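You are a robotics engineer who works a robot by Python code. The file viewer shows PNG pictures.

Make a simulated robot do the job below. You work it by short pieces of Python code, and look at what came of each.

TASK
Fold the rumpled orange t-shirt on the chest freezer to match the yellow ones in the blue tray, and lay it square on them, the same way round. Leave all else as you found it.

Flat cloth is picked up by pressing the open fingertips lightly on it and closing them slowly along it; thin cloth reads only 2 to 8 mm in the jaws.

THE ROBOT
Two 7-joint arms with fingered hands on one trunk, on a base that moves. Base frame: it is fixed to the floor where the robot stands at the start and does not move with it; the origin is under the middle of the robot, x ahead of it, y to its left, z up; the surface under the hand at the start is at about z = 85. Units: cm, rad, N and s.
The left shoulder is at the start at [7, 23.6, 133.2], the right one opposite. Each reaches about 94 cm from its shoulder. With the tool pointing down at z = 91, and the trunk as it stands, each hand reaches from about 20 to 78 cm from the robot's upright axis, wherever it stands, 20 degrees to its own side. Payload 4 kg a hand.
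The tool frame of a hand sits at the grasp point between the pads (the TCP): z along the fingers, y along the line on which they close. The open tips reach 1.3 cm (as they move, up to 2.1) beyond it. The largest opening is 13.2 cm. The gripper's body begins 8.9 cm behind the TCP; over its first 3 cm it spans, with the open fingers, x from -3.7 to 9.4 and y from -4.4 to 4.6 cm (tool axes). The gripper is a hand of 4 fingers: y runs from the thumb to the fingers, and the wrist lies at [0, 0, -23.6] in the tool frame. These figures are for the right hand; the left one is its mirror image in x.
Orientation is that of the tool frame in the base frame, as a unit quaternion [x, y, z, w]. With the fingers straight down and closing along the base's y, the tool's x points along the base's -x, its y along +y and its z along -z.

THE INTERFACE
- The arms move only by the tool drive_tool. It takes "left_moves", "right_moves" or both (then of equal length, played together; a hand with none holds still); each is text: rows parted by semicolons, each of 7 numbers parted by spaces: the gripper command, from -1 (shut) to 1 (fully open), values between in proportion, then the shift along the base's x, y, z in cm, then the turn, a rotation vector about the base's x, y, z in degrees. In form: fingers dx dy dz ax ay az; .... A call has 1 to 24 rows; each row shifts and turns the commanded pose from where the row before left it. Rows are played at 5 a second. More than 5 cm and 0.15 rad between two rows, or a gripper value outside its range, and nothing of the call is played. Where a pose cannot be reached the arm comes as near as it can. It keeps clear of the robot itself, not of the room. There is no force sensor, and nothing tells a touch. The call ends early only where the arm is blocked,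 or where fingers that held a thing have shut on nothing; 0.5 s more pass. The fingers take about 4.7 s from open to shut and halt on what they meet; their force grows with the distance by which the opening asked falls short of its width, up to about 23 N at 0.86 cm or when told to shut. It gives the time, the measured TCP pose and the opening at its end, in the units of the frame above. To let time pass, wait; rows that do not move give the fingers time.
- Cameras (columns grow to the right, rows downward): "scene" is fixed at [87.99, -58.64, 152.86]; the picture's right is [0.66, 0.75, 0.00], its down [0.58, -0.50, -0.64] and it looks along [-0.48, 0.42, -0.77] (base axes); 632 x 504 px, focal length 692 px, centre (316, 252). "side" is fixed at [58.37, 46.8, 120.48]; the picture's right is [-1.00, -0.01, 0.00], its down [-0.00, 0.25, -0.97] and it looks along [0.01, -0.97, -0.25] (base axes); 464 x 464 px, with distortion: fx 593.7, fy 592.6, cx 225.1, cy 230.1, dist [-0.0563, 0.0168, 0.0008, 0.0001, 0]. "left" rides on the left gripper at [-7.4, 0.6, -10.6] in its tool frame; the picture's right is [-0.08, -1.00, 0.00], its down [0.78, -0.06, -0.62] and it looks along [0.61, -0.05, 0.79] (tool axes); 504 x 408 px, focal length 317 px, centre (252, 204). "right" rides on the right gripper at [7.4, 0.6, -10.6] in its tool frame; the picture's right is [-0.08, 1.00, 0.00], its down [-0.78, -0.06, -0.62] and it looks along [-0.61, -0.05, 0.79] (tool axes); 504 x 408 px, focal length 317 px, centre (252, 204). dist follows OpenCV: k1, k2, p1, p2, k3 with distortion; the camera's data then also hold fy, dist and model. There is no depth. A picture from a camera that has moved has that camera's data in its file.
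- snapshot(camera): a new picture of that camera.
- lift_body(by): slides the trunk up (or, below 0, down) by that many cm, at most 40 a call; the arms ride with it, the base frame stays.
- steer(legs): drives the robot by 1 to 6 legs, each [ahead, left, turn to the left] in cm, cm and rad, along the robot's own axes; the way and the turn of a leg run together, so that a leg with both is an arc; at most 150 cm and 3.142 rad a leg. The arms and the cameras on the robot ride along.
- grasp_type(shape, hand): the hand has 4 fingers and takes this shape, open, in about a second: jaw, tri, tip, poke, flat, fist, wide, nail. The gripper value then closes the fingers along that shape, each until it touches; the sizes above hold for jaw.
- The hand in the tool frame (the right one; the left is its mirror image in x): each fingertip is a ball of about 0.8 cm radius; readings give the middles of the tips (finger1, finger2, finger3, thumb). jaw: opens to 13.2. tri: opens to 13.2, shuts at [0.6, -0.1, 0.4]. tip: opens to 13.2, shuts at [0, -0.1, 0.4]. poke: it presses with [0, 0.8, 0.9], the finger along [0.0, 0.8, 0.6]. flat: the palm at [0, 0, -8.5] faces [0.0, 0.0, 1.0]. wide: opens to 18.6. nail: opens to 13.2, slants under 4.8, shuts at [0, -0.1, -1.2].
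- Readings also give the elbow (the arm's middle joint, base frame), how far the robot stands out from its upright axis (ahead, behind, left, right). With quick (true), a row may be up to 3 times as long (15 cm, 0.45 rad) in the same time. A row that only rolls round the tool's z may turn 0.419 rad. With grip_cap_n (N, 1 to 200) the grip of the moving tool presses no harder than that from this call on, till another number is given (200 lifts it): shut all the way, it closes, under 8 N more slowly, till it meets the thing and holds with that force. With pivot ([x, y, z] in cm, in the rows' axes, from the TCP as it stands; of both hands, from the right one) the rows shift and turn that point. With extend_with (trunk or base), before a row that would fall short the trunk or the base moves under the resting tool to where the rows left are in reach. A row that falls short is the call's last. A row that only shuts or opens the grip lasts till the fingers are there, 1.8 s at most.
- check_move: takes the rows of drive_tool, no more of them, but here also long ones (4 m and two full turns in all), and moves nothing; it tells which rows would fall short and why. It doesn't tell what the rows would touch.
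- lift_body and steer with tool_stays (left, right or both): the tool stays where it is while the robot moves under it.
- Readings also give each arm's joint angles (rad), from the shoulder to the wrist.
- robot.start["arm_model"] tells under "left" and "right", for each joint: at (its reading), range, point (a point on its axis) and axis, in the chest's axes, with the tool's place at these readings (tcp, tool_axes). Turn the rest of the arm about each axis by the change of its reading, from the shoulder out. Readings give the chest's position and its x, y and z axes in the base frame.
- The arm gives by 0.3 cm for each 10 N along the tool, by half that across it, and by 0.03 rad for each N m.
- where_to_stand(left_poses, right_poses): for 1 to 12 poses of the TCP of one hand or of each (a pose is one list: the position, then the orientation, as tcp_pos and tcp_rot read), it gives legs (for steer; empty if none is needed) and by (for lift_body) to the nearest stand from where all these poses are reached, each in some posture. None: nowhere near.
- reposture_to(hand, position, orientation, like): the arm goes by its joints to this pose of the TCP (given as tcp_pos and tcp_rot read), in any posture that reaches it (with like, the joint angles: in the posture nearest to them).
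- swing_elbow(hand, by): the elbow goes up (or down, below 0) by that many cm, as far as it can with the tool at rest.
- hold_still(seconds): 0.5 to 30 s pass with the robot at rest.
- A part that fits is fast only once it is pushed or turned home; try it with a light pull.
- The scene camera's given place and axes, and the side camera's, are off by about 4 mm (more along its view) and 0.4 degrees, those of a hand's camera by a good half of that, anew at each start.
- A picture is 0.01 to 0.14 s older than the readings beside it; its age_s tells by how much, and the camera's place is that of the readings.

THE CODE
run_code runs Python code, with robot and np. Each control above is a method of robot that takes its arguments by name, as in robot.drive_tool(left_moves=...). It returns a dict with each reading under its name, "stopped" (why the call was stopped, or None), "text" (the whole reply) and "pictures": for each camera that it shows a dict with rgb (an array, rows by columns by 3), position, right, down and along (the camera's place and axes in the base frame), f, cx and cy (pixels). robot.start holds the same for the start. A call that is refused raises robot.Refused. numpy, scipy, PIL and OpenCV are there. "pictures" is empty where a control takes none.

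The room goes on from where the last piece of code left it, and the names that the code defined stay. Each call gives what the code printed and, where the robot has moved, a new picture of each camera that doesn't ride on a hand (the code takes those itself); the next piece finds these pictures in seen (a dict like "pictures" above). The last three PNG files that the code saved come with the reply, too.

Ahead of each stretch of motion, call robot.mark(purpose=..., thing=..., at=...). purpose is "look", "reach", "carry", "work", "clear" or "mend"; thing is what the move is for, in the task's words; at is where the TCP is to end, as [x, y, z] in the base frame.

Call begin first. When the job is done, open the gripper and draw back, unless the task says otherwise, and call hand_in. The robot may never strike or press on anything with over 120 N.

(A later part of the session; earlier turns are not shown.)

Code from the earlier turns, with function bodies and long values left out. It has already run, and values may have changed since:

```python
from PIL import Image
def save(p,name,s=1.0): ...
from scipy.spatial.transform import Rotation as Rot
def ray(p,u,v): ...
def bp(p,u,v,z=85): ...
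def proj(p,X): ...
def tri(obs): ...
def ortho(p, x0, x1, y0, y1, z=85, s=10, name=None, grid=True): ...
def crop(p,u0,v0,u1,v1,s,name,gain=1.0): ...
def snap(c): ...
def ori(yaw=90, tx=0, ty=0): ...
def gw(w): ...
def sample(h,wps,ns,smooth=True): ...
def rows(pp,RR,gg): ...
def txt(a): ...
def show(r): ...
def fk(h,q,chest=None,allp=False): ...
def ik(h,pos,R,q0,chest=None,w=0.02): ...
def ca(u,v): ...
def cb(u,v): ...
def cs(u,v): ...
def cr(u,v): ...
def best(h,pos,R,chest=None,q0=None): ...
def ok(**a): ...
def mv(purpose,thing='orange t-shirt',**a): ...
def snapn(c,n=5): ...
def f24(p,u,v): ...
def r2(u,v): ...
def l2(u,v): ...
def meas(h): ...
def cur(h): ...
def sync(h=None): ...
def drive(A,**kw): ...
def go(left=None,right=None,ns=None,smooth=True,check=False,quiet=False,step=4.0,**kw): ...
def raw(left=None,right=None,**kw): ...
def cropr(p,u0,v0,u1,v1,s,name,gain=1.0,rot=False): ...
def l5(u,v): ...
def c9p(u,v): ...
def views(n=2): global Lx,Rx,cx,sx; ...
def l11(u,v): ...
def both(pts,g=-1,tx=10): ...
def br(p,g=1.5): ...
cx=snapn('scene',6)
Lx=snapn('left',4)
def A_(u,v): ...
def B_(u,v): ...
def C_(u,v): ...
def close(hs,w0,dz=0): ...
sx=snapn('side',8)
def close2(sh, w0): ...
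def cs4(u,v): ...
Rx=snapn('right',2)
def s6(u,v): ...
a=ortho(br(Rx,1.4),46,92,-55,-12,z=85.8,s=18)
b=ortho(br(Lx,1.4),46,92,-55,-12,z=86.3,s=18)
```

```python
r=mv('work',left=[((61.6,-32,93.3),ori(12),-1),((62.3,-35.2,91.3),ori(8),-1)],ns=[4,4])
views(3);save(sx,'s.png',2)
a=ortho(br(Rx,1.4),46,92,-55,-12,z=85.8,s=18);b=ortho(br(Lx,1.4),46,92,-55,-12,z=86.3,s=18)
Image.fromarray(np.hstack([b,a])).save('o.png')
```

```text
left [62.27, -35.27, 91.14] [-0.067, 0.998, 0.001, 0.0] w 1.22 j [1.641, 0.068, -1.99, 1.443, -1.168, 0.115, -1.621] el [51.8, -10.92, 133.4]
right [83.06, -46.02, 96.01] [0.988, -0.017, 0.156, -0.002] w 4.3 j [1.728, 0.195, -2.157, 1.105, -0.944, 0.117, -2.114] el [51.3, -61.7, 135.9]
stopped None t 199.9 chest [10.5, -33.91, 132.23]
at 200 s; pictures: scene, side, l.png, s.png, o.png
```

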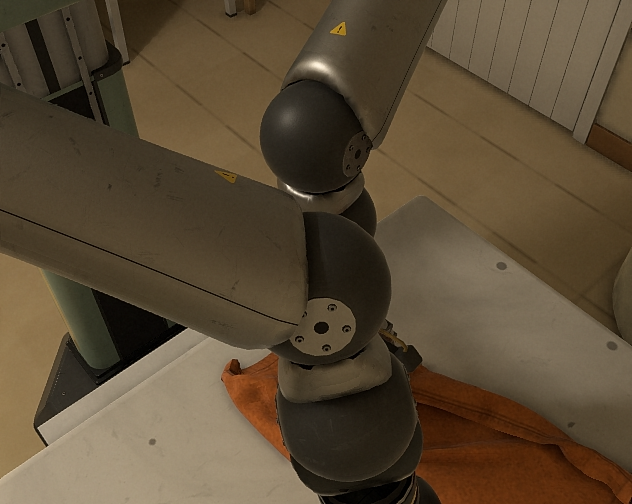

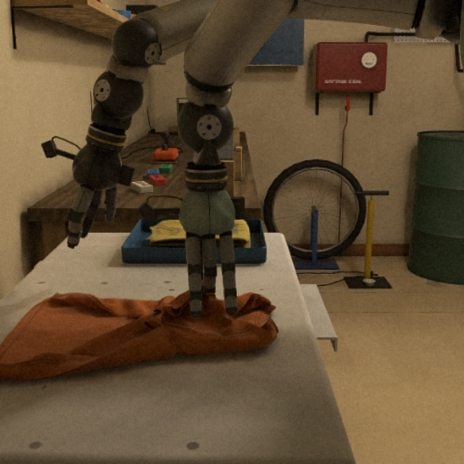

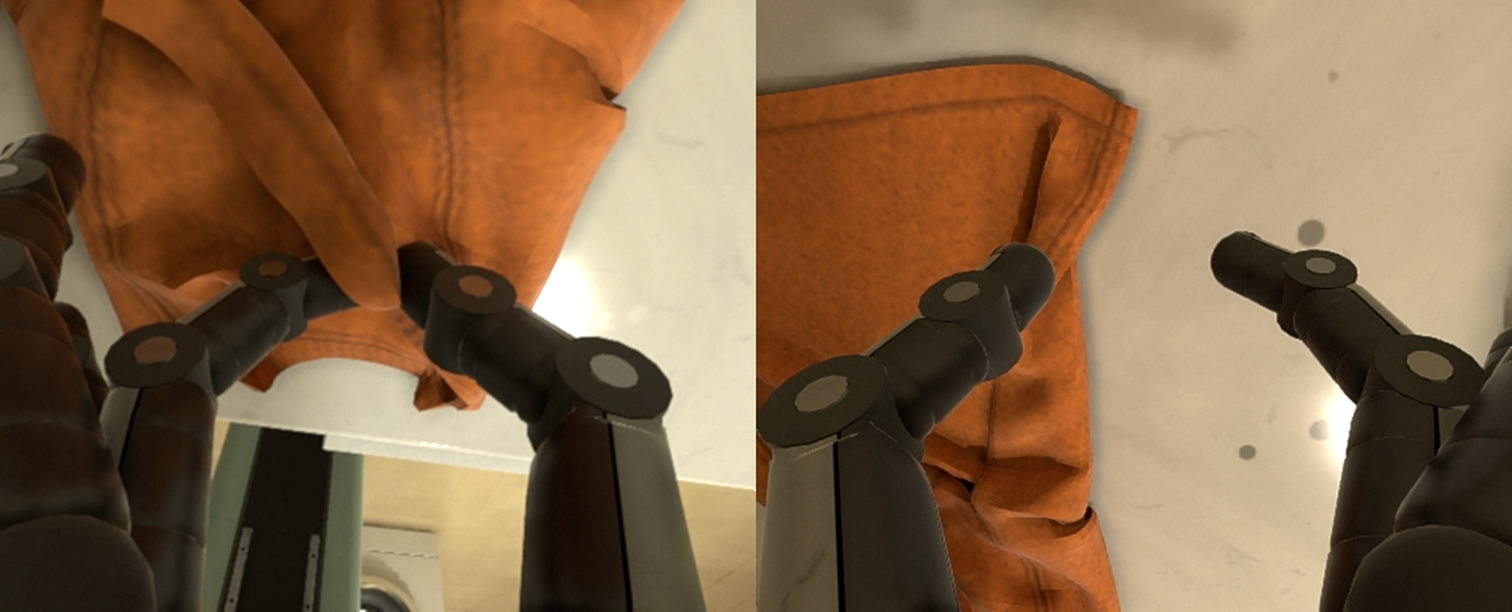

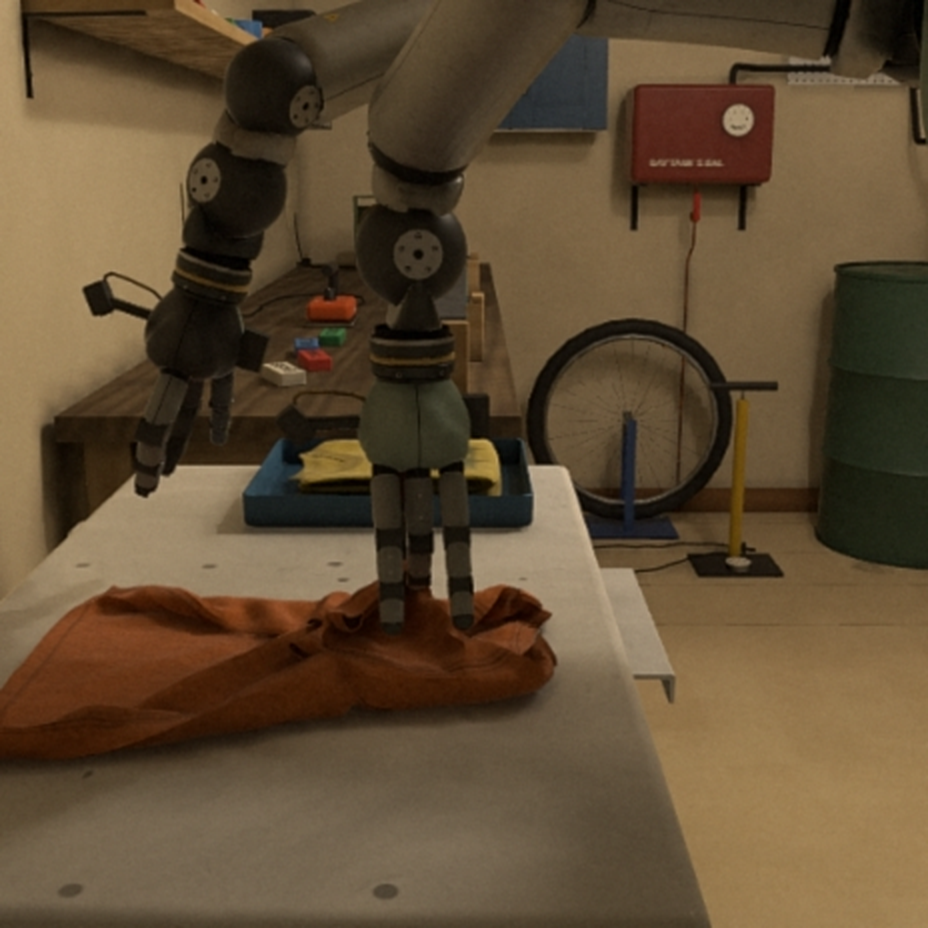

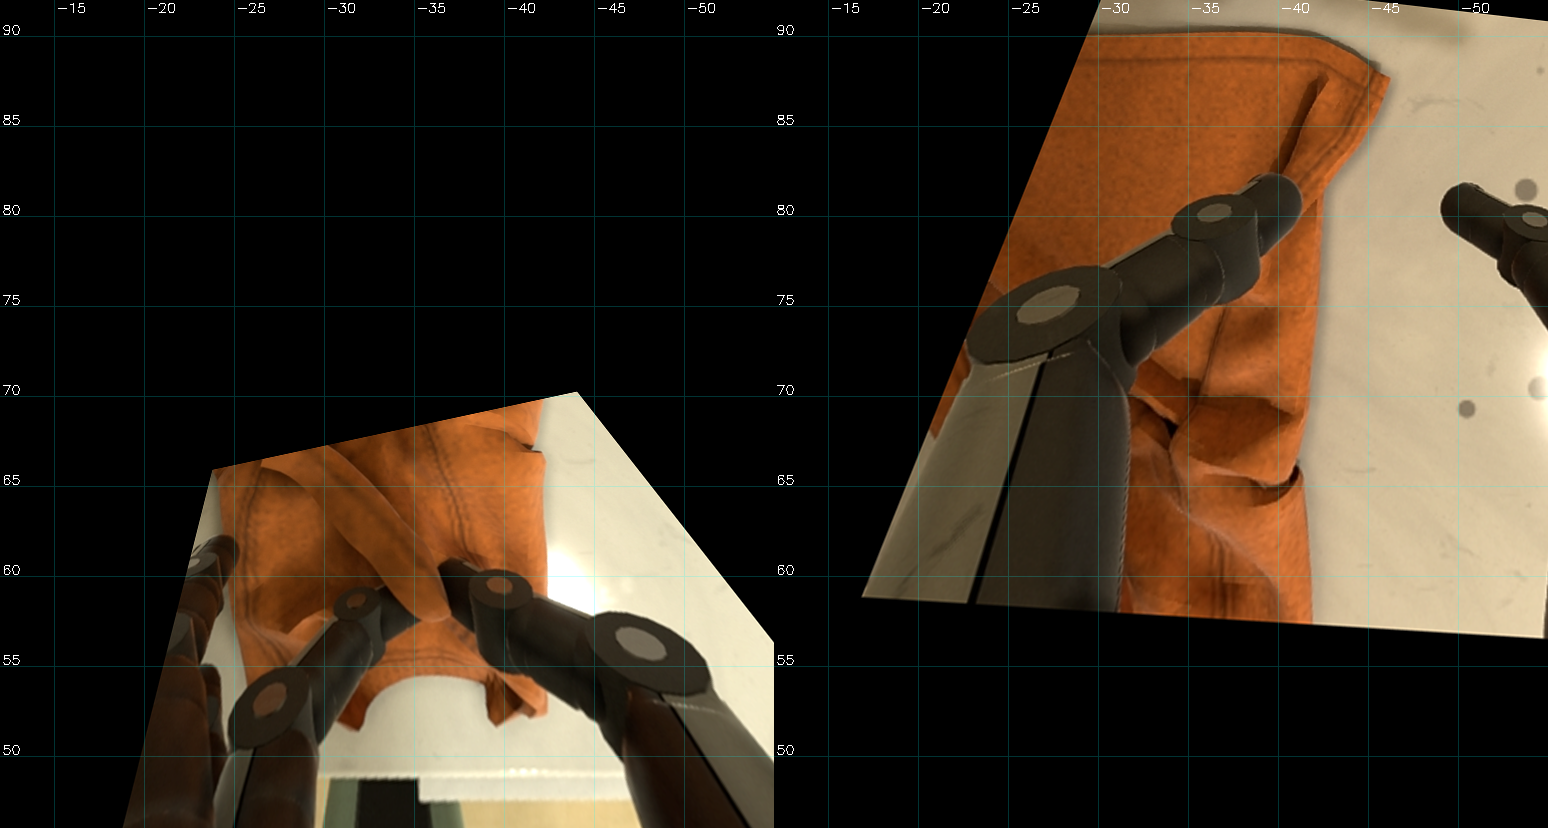

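```python
r=mv('work',left=[((62.6,-37.4,88.8),ori(8),-1)],ns=[4])
views(2);Image.open('l.png').save('l0.png')
r=raw(left=[[gw(2.2),0,0,0,0,0,0],[gw(3.2),0,0,0,0,0,0]])
r=mv('clear',left=[((62.8,-40.2,89.4),ori(8),gw(3.4)),((63.5,-40.5,94),ori(8),gw(3.8)),((72,-31,99),ori(8,0,-8),gw(4.2))],ns=[3,3,5])
views(3);save(sx,'s.png',2)
```

```text
left [62.62, -37.32, 88.72] [-0.067, 0.998, 0.0, 0.0] w 1.22 j [1.59, -0.005, -2.012, 1.339, -1.141, 0.113, -1.641] el [51.69, -13.39, 131.61]
right [83.06, -46.03, 96.01] [0.988, -0.017, 0.156, -0.002] w 4.3 j [1.728, 0.195, -2.157, 1.105, -0.944, 0.117, -2.114] el [51.3, -61.7, 135.9]
stopped None t 201.8 chest [10.49, -33.94, 132.24]
left [62.62, -37.33, 88.72] [-0.066, 0.998, 0.0, 0.0] w 3.03 j [1.59, -0.005, -2.012, 1.339, -1.141, 0.113, -1.641] el [51.69, -13.39, 131.61]
right [83.06, -46.03, 96.01] [0.988, -0.017, 0.156, -0.002] w 4.3 j [1.728, 0.195, -2.157, 1.105, -0.944, 0.117, -2.114] el [51.3, -61.7, 135.9]
stopped None t 203.4 chest [10.49, -33.94, 132.24]
left [72.05, -30.95, 98.9] [-0.066, 0.995, -0.003, 0.07] w 3.94 j [1.777, 0.131, -1.991, 1.33, -1.185, 0.154, -1.789] el [51.3, -8.7, 138.09]
right [83.07, -45.99, 96.04] [0.988, -0.017, 0.156, -0.002] w 4.3 j [1.728, 0.195, -2.157, 1.105, -0.944, 0.115, -2.114] el [51.3, -61.68, 135.99]
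stopped None t 206.5 chest [10.51, -33.89, 132.24]
at 207 s; pictures: scene, side, l0.png, l.png, s.png
```

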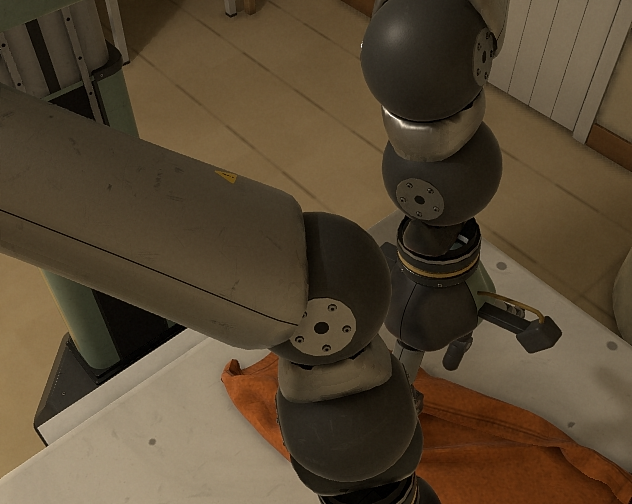

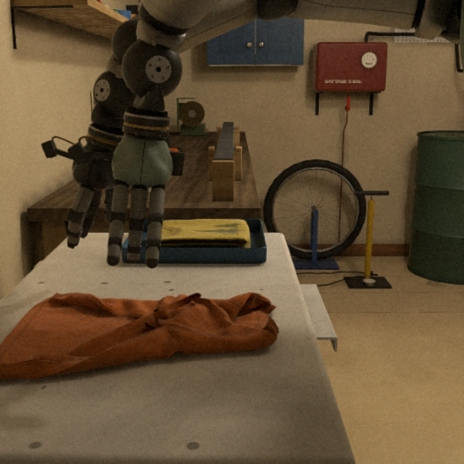

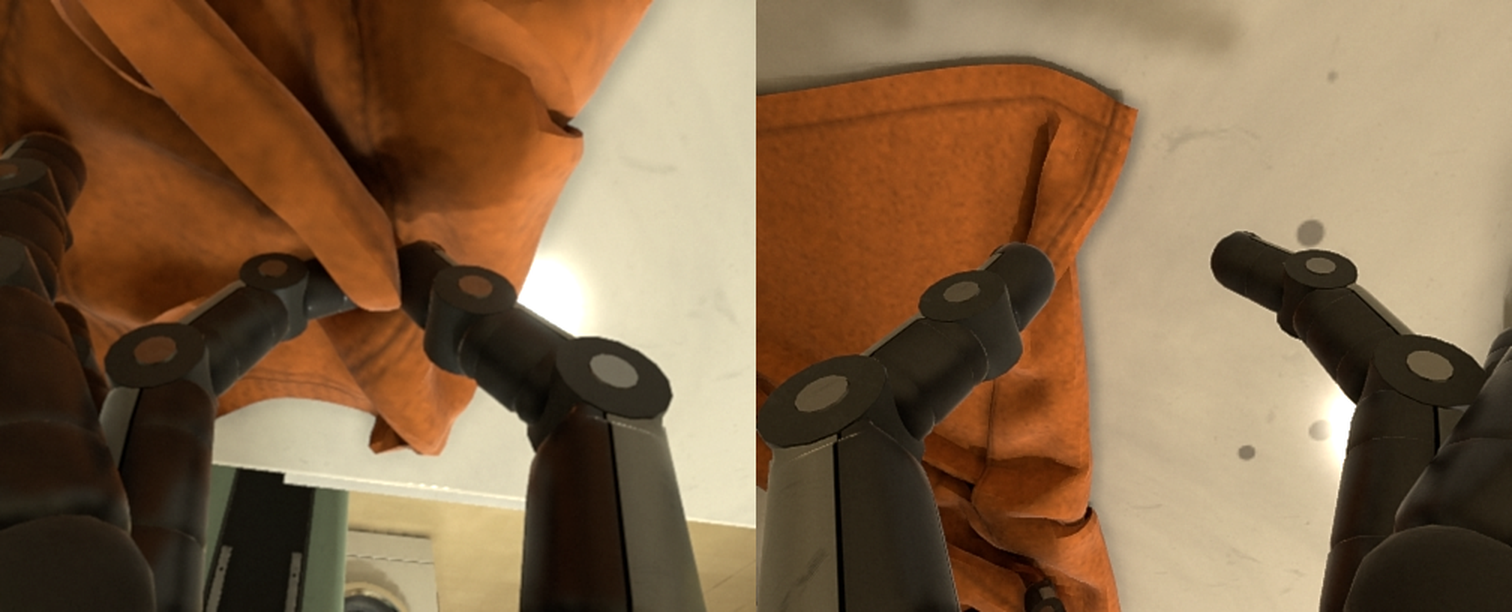

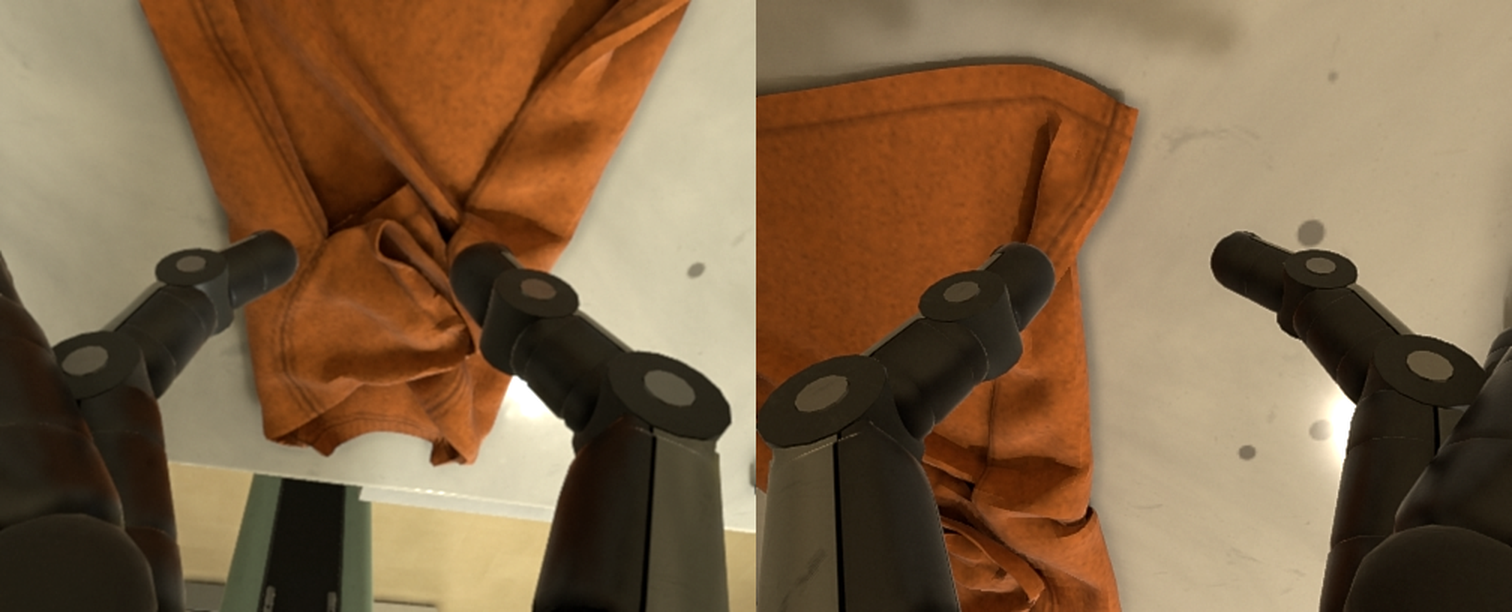

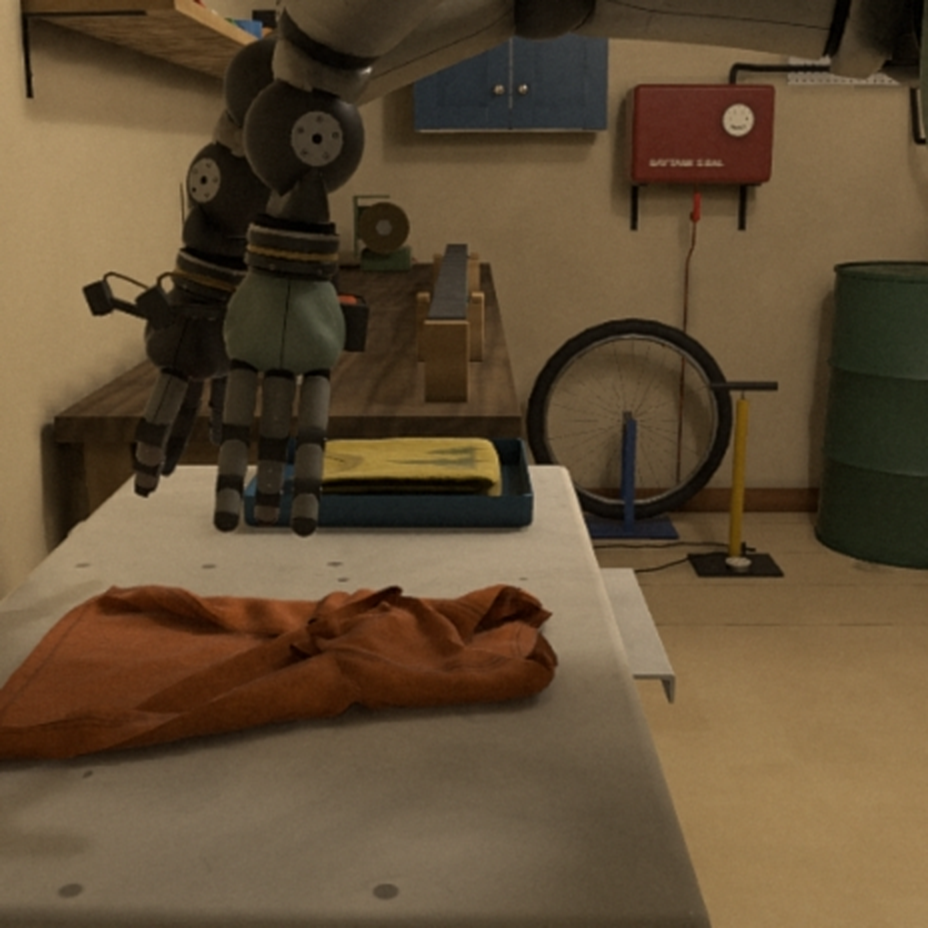

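```python
La=Lx
b=ortho(br(Lx,1.4),46,92,-55,-12,z=86.0,s=20);a=ortho(br(cx,1.5),46,92,-55,-12,z=85.8,s=20)
Image.fromarray(np.hstack([b,a])).save('o.png')
crop(Lx,130,90,400,330,4,'l.png',1.4)
for u,v in [(360,706),(450,706),(530,700),(200,742),(100,756),(30,757)]:
    print((u,v),bp(sx,u/2,v/2,85.3).round(1))
```

```text
(360, 706) [ 65.3 -25.4  85.3]
(450, 706) [ 59.4 -25.5  85.3]
(530, 700) [ 54.  -26.5  85.3]
(200, 742) [ 74.9 -20.2  85.3]
(100, 756) [ 80.6 -18.2  85.3]
(30, 757) [ 84.9 -18.   85.3]
at 207 s; pictures: o.png, l.png
```

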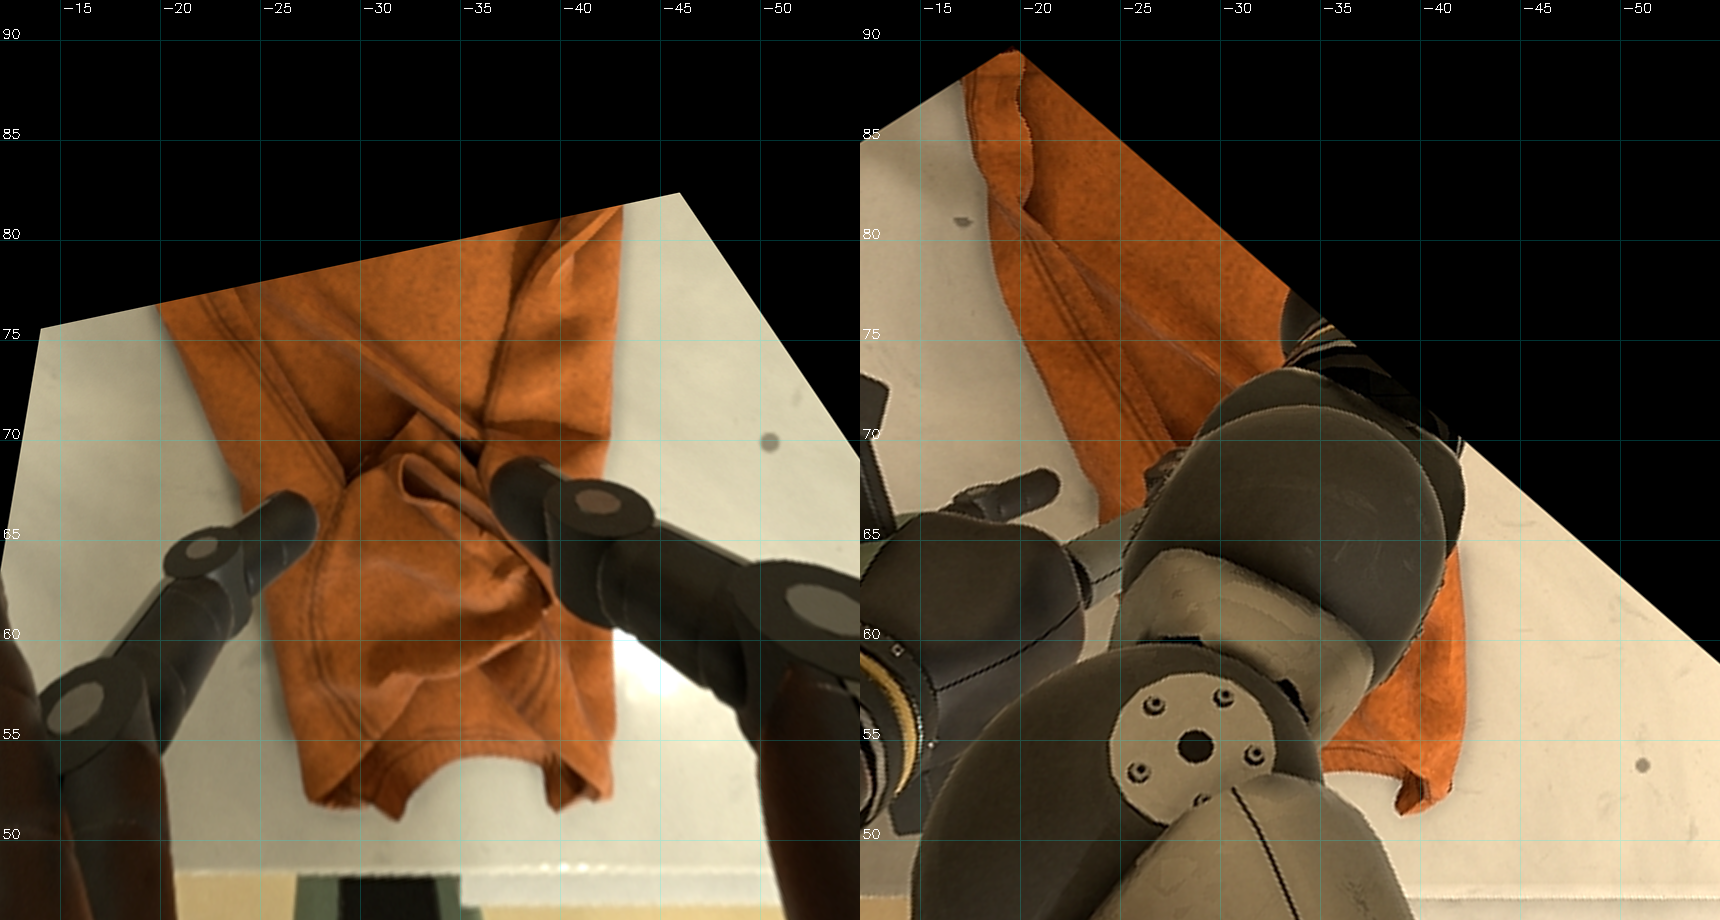

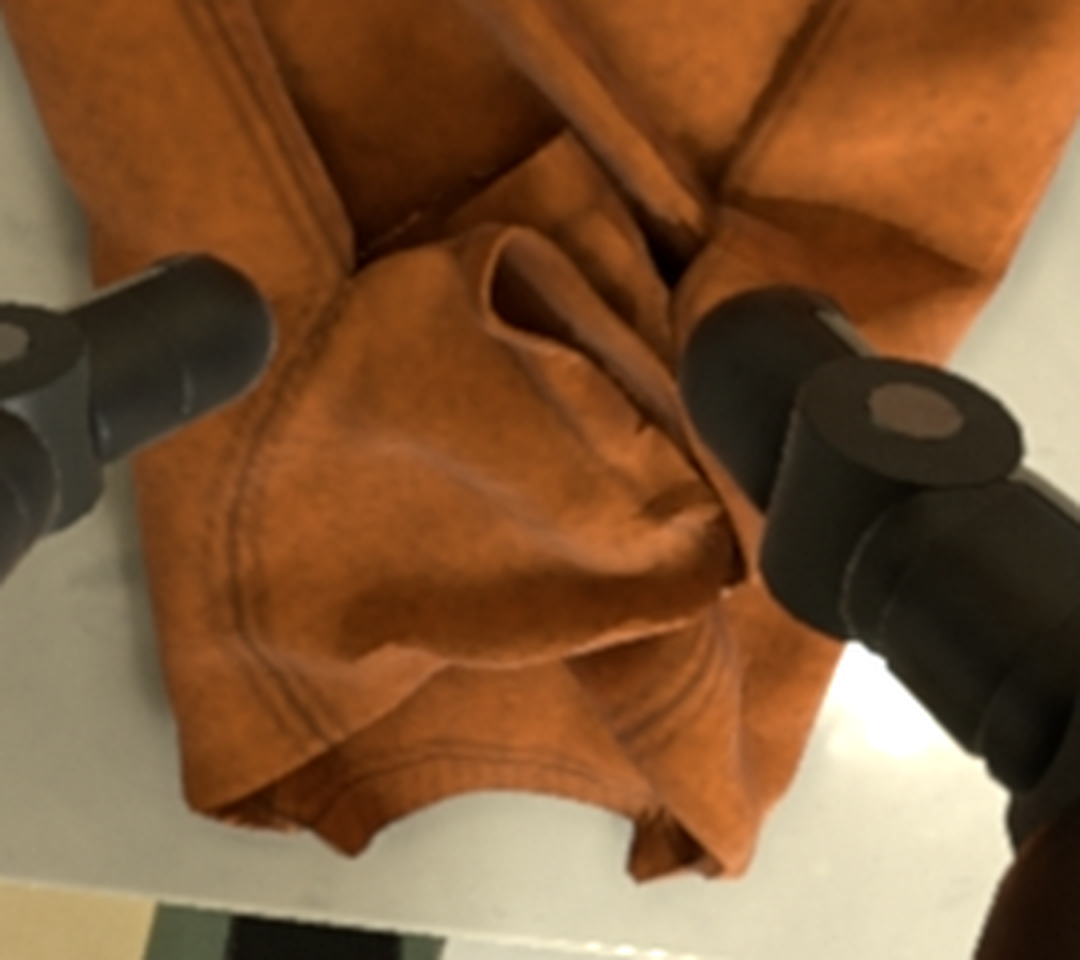

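```python
r=mv('reach',left=[((85,-19.5,94),ori(0,0,-22),gw(4.2))],ns=[7])
views(3)
b=ortho(br(Lx,1.4),66,96,-52,-10,z=85.8,s=20);a=ortho(br(Rx,1.4),66,96,-52,-10,z=85.8,s=20)
Image.fromarray(np.hstack([b,a])).save('o.png')
```

```text
left [85.0, -19.48, 93.89] [0.003, 0.982, 0.001, 0.19] w 3.94 j [1.682, 0.241, -2.173, 1.093, -0.86, 0.04, -2.196] el [51.3, -4.6, 134.3]
right [83.05, -45.97, 96.04] [0.988, -0.017, 0.156, -0.002] w 4.3 j [1.728, 0.197, -2.157, 1.107, -0.944, 0.115, -2.114] el [51.2, -61.7, 136.0]
stopped None t 208.5 chest [10.53, -33.88, 132.22]
at 209 s; pictures: scene, side, l.png, o.png
```

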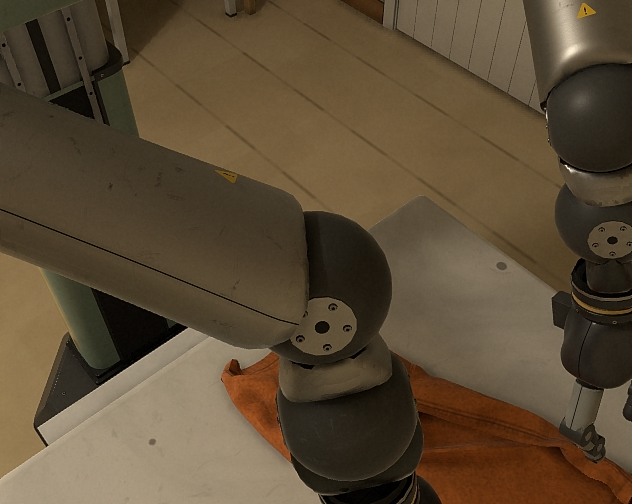

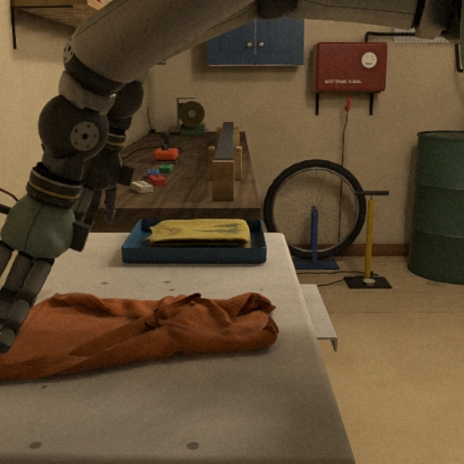

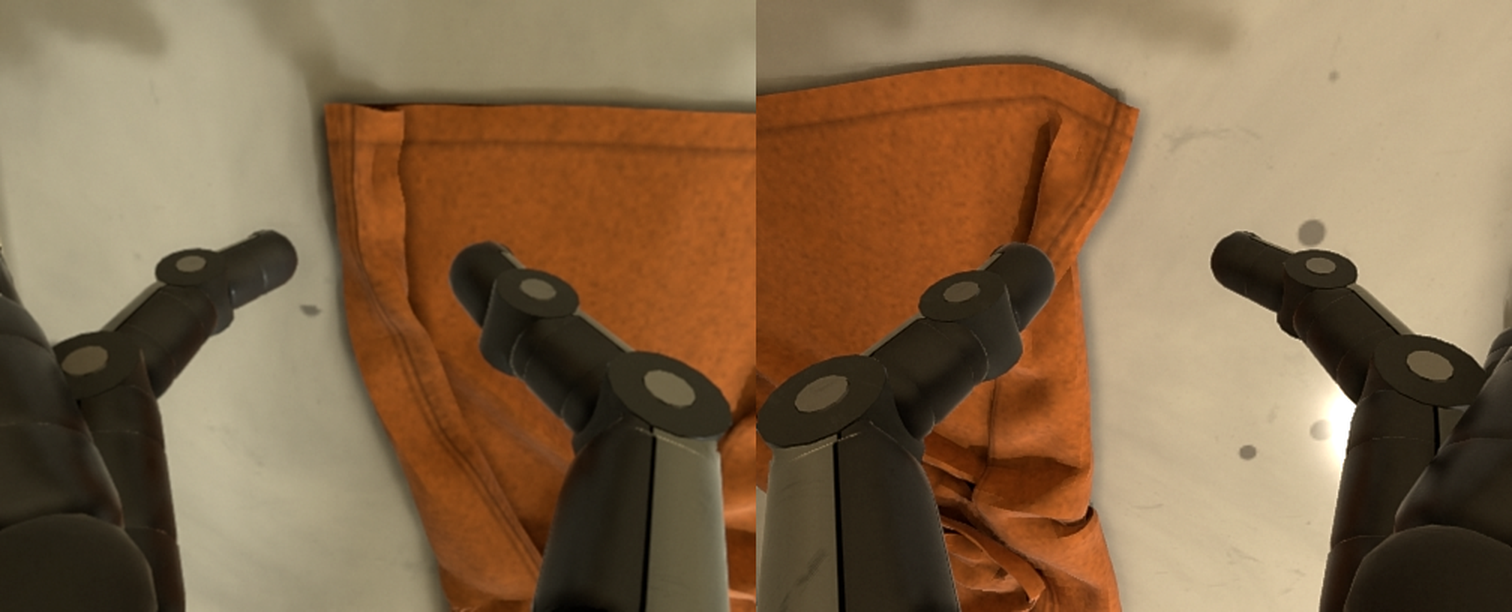

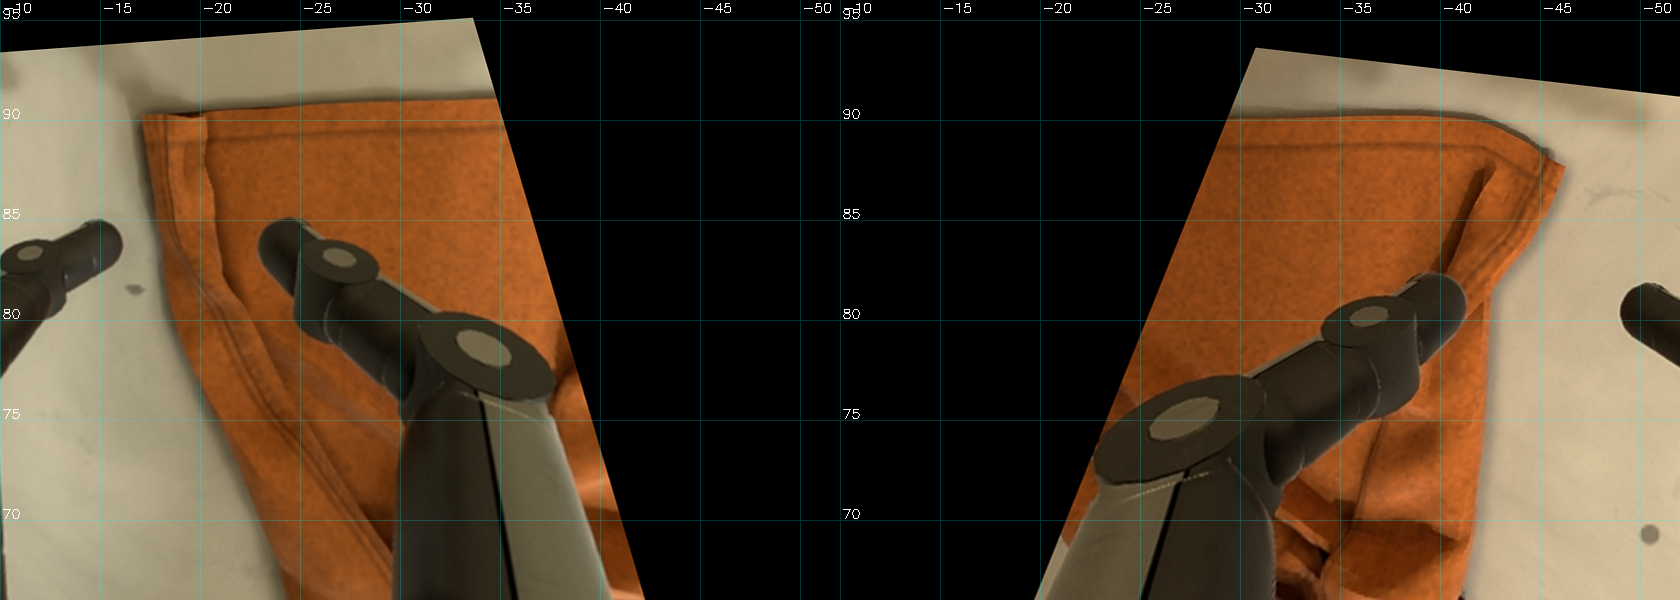

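```python
def oriL(yaw_extra,base_yaw,tx,ty): return Rot.from_euler('z',yaw_extra,degrees=True)*ori(base_yaw,tx,ty)
RL=oriL(0,0,0,-24);RR=oriL(-22,180,0,-22)
pl=(88.2,-18.2,86.3);pr=(86.2,-44.7,86.2)
L=[((88,-18.3,90),RL,gw(4.2)),(pl,RL,gw(4.2))];Rr=[((86,-44.8,90),RR,gw(4.2)),(pr,RR,gw(4.2))]
print(ok(left=L,right=Rr,ns=[4,4]))
L2=L+[((88.2,-20,90.5),RL,-1),((88.2,-24,91),oriL(0,0,-6,-24),-1),((88.2,-27,88),oriL(0,0,-10,-24),-1)]
R2=Rr+[((86.8,-43,90.5),RR,-1),((87.6,-39,91),oriL(-8,180,6,-24),-1),((88,-35.8,88),oriL(0,180,10,-24),-1)]
print(ok(left=L2,right=R2,ns=[4,4,4,4,4]))
```

```text
True
True
at 209 s; pictures: scene, side
```

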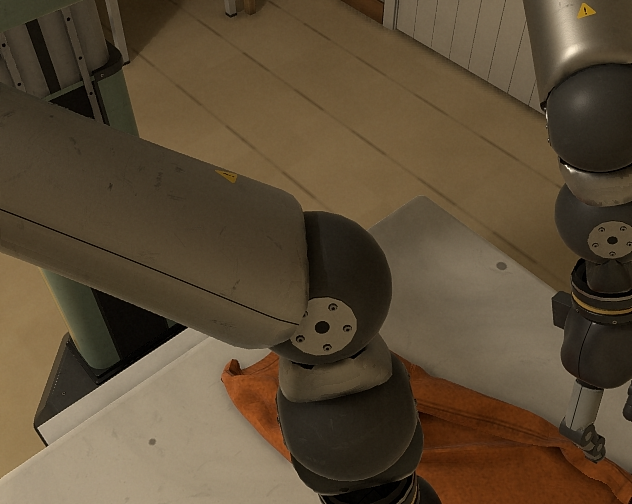

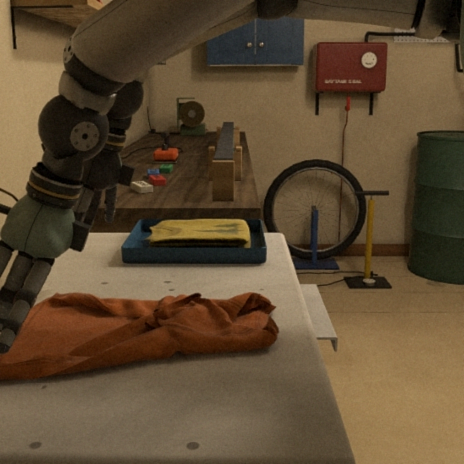

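```python
r=mv('reach',left=[((87.8,-18.2,90),RL,gw(4.2)),((88.0,-18.1,86.45),RL,gw(4.2))],right=[((86,-44.9,90),RR,gw(4.2)),((86.2,-44.9,86.3),RR,gw(4.2))],ns=[5,4])
views(3);print(r['left_fingertips'],r['right_fingertips'])
```

```text
left [88.07, -18.12, 86.82] [0.002, 0.978, 0.0, 0.21] w 4.09 j [1.491, 0.157, -2.178, 0.787, -0.74, 0.058, -2.327] el [51.4, -7.51, 127.6]
right [86.3, -44.79, 86.35] [0.964, -0.185, 0.189, 0.038] w 4.3 j [1.429, -0.117, -2.244, 0.501, -0.935, 0.117, -1.93] el [50.4, -50.99, 125.49]
stopped None t 210.9 chest [10.38, -33.81, 132.22]
[[-2.34, 9.96, -1.01], [0.01, 2.92, 0.51], [2.29, 10.24, -1.17], [-0.01, -2.98, 0.3]] [[2.34, 10.32, -1.22], [0.01, 2.86, 0.52], [-2.29, 10.24, -1.19], [0.01, -2.99, 0.33]]
at 211 s; pictures: scene, side, l.png
```

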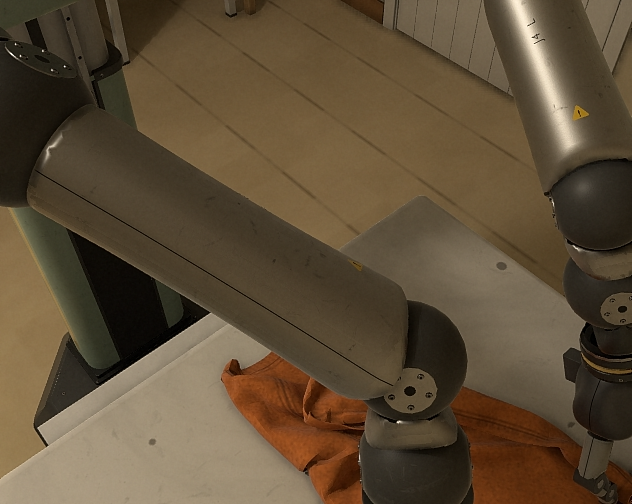

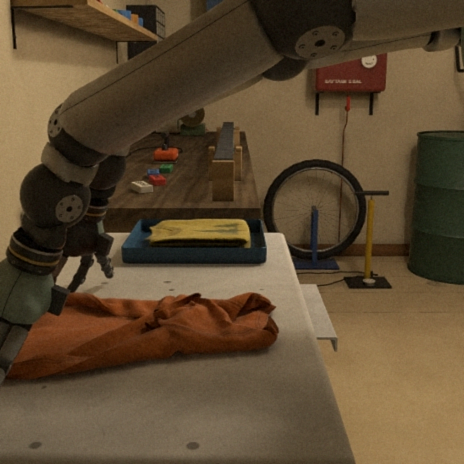

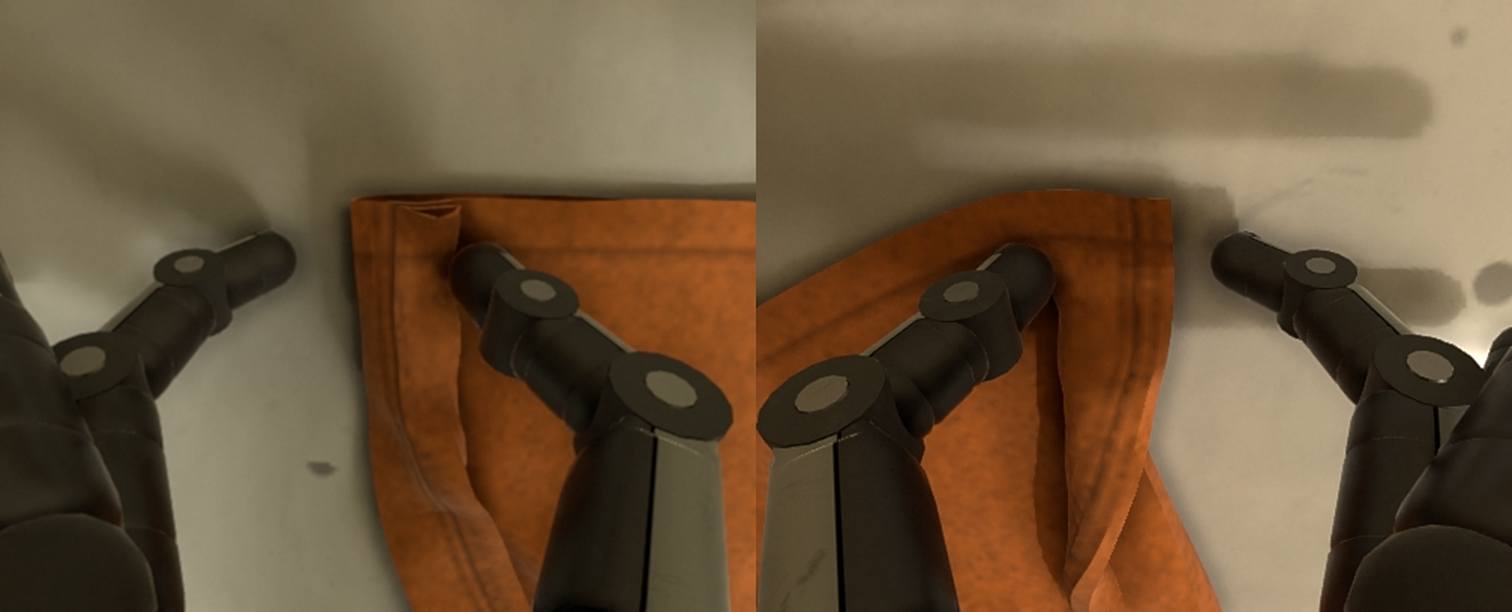

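```python
r=close2({'left':(0,-0.7),'right':(0.25,0.6)},4.2)
r=mv('work',left=[((88.0,-19.6,90.3),RL,-1)],right=[((87.0,-43.2,90.3),oriL(-15,180,0,-23),-1)],ns=[4])
views(3);save(sx,'s.png',2)
```

```text
left [88.07, -18.8, 86.7] [0.003, 0.978, 0.003, 0.209] w 1.33 j [1.485, 0.136, -2.182, 0.77, -0.749, 0.059, -2.321] el [51.39, -8.2, 127.48]
right [86.39, -44.4, 86.37] [0.963, -0.185, 0.189, 0.039] w 0.99 j [1.417, -0.145, -2.258, 0.45, -0.941, 0.141, -1.939] el [50.2, -50.1, 125.09]
stopped None t 213.6 chest [10.38, -33.84, 132.21]
left [[-2.31, 7.79, 0.42], [-0.03, 0.48, -0.03], [2.25, 8.92, -0.15], [0.03, -1.23, 0.23]]
right [[2.27, 8.53, 0.06], [-0.07, 0.32, 0.1], [-2.35, 8.17, 0.34], [0.08, -1.28, 0.21]]
left [88.02, -19.53, 90.19] [0.003, 0.978, 0.002, 0.207] w 1.06 j [1.559, 0.161, -2.157, 0.86, -0.806, 0.047, -2.293] el [51.61, -7.4, 130.08]
right [87.02, -43.14, 90.34] [0.971, -0.127, 0.199, 0.028] w 0.48 j [1.536, -0.056, -2.208, 0.682, -0.934, 0.08, -1.977] el [51.31, -53.01, 129.19]
stopped None t 215.7 chest [10.53, -33.8, 132.2]
at 216 s; pictures: scene, side, l.png, s.png
```

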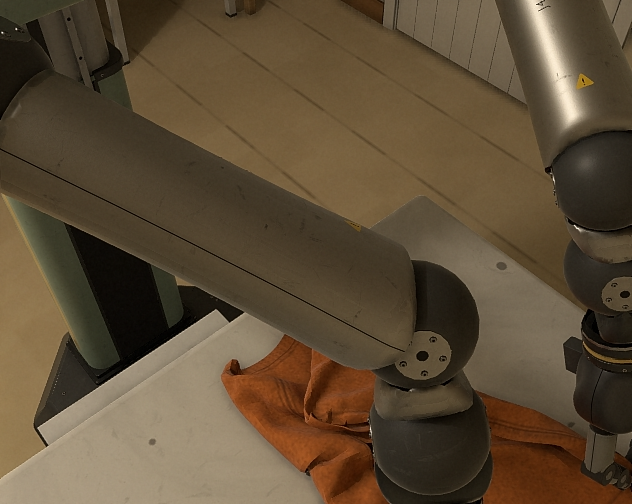

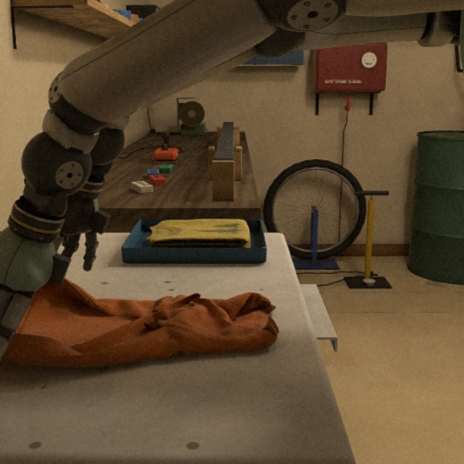

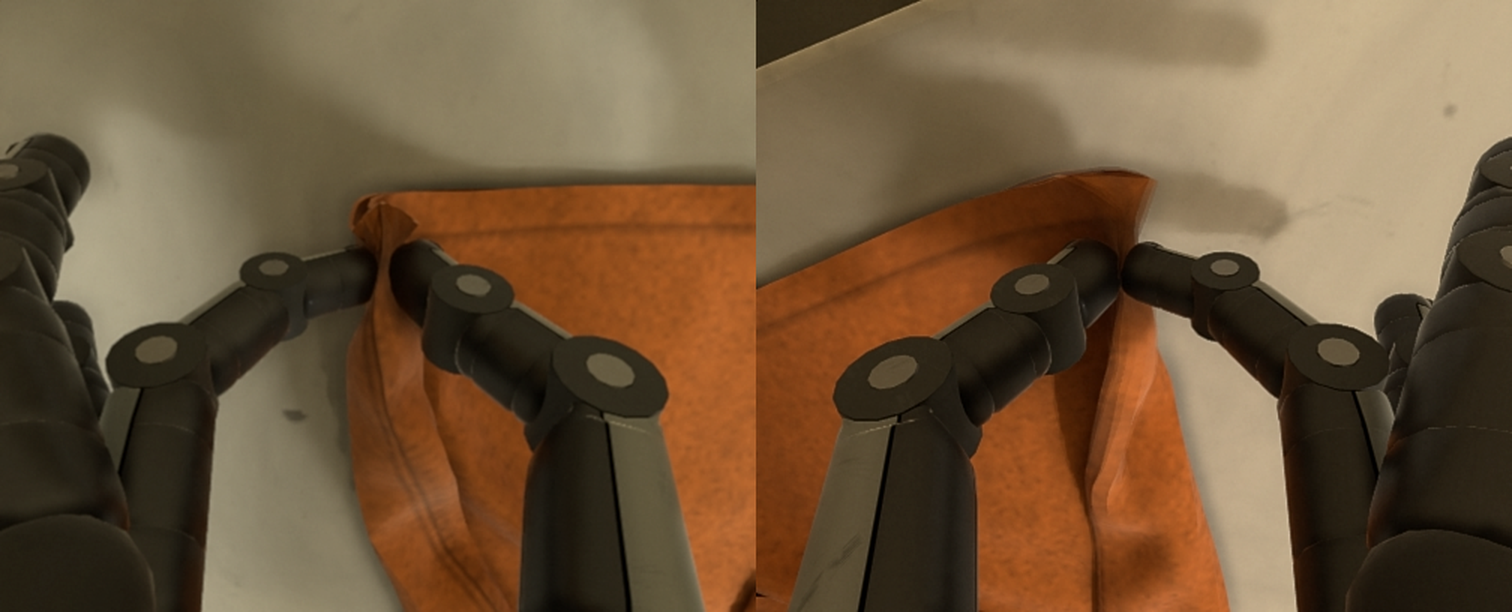

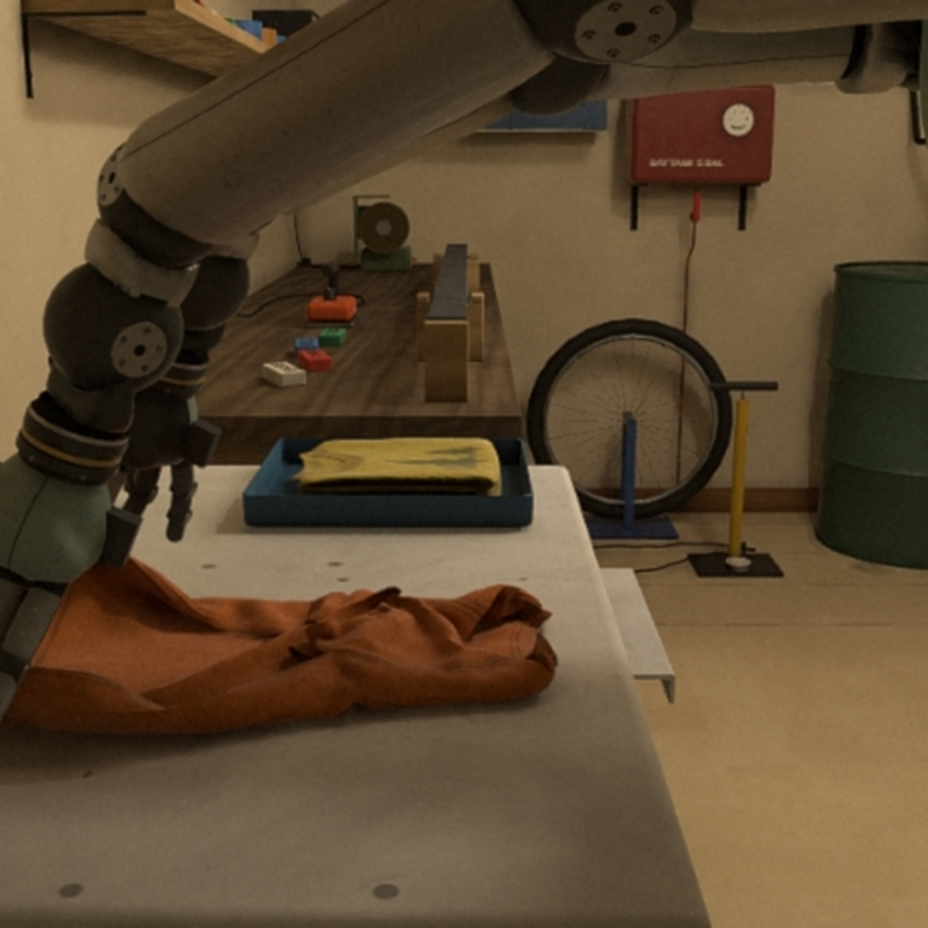

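```python
r=mv('work',left=[((88.2,-23.2,91),oriL(0,0,-4,-24),-1),((88.3,-26.8,89.2),oriL(0,0,-8,-24),-1)],
 right=[((87.9,-39.6,91),oriL(-6,180,4,-24),-1),((88.3,-36.2,89.2),oriL(0,180,8,-24),-1)],ns=[4,4])
views(3);save(sx,'s.png',2)
b=ortho(br(Lx,1.4),66,96,-52,-10,z=85.8,s=20);a=ortho(br(Rx,1.4),66,96,-52,-10,z=85.8,s=20)
Image.fromarray(np.hstack([b,a])).save('o.png')
```

```text
left [88.36, -26.77, 89.06] [0.005, 0.976, -0.068, 0.209] w 1.05 j [1.497, 0.08, -2.108, 0.761, -0.724, 0.108, -2.285] el [51.58, -10.31, 128.09]
right [88.32, -36.19, 89.21] [0.976, -0.002, 0.209, -0.067] w 0.46 j [1.497, -0.068, -2.211, 0.649, -0.705, 0.183, -2.168] el [51.09, -52.6, 127.8]
stopped None t 219.4 chest [10.53, -33.82, 132.2]
at 220 s; pictures: scene, side, l.png, s.png, o.png
```

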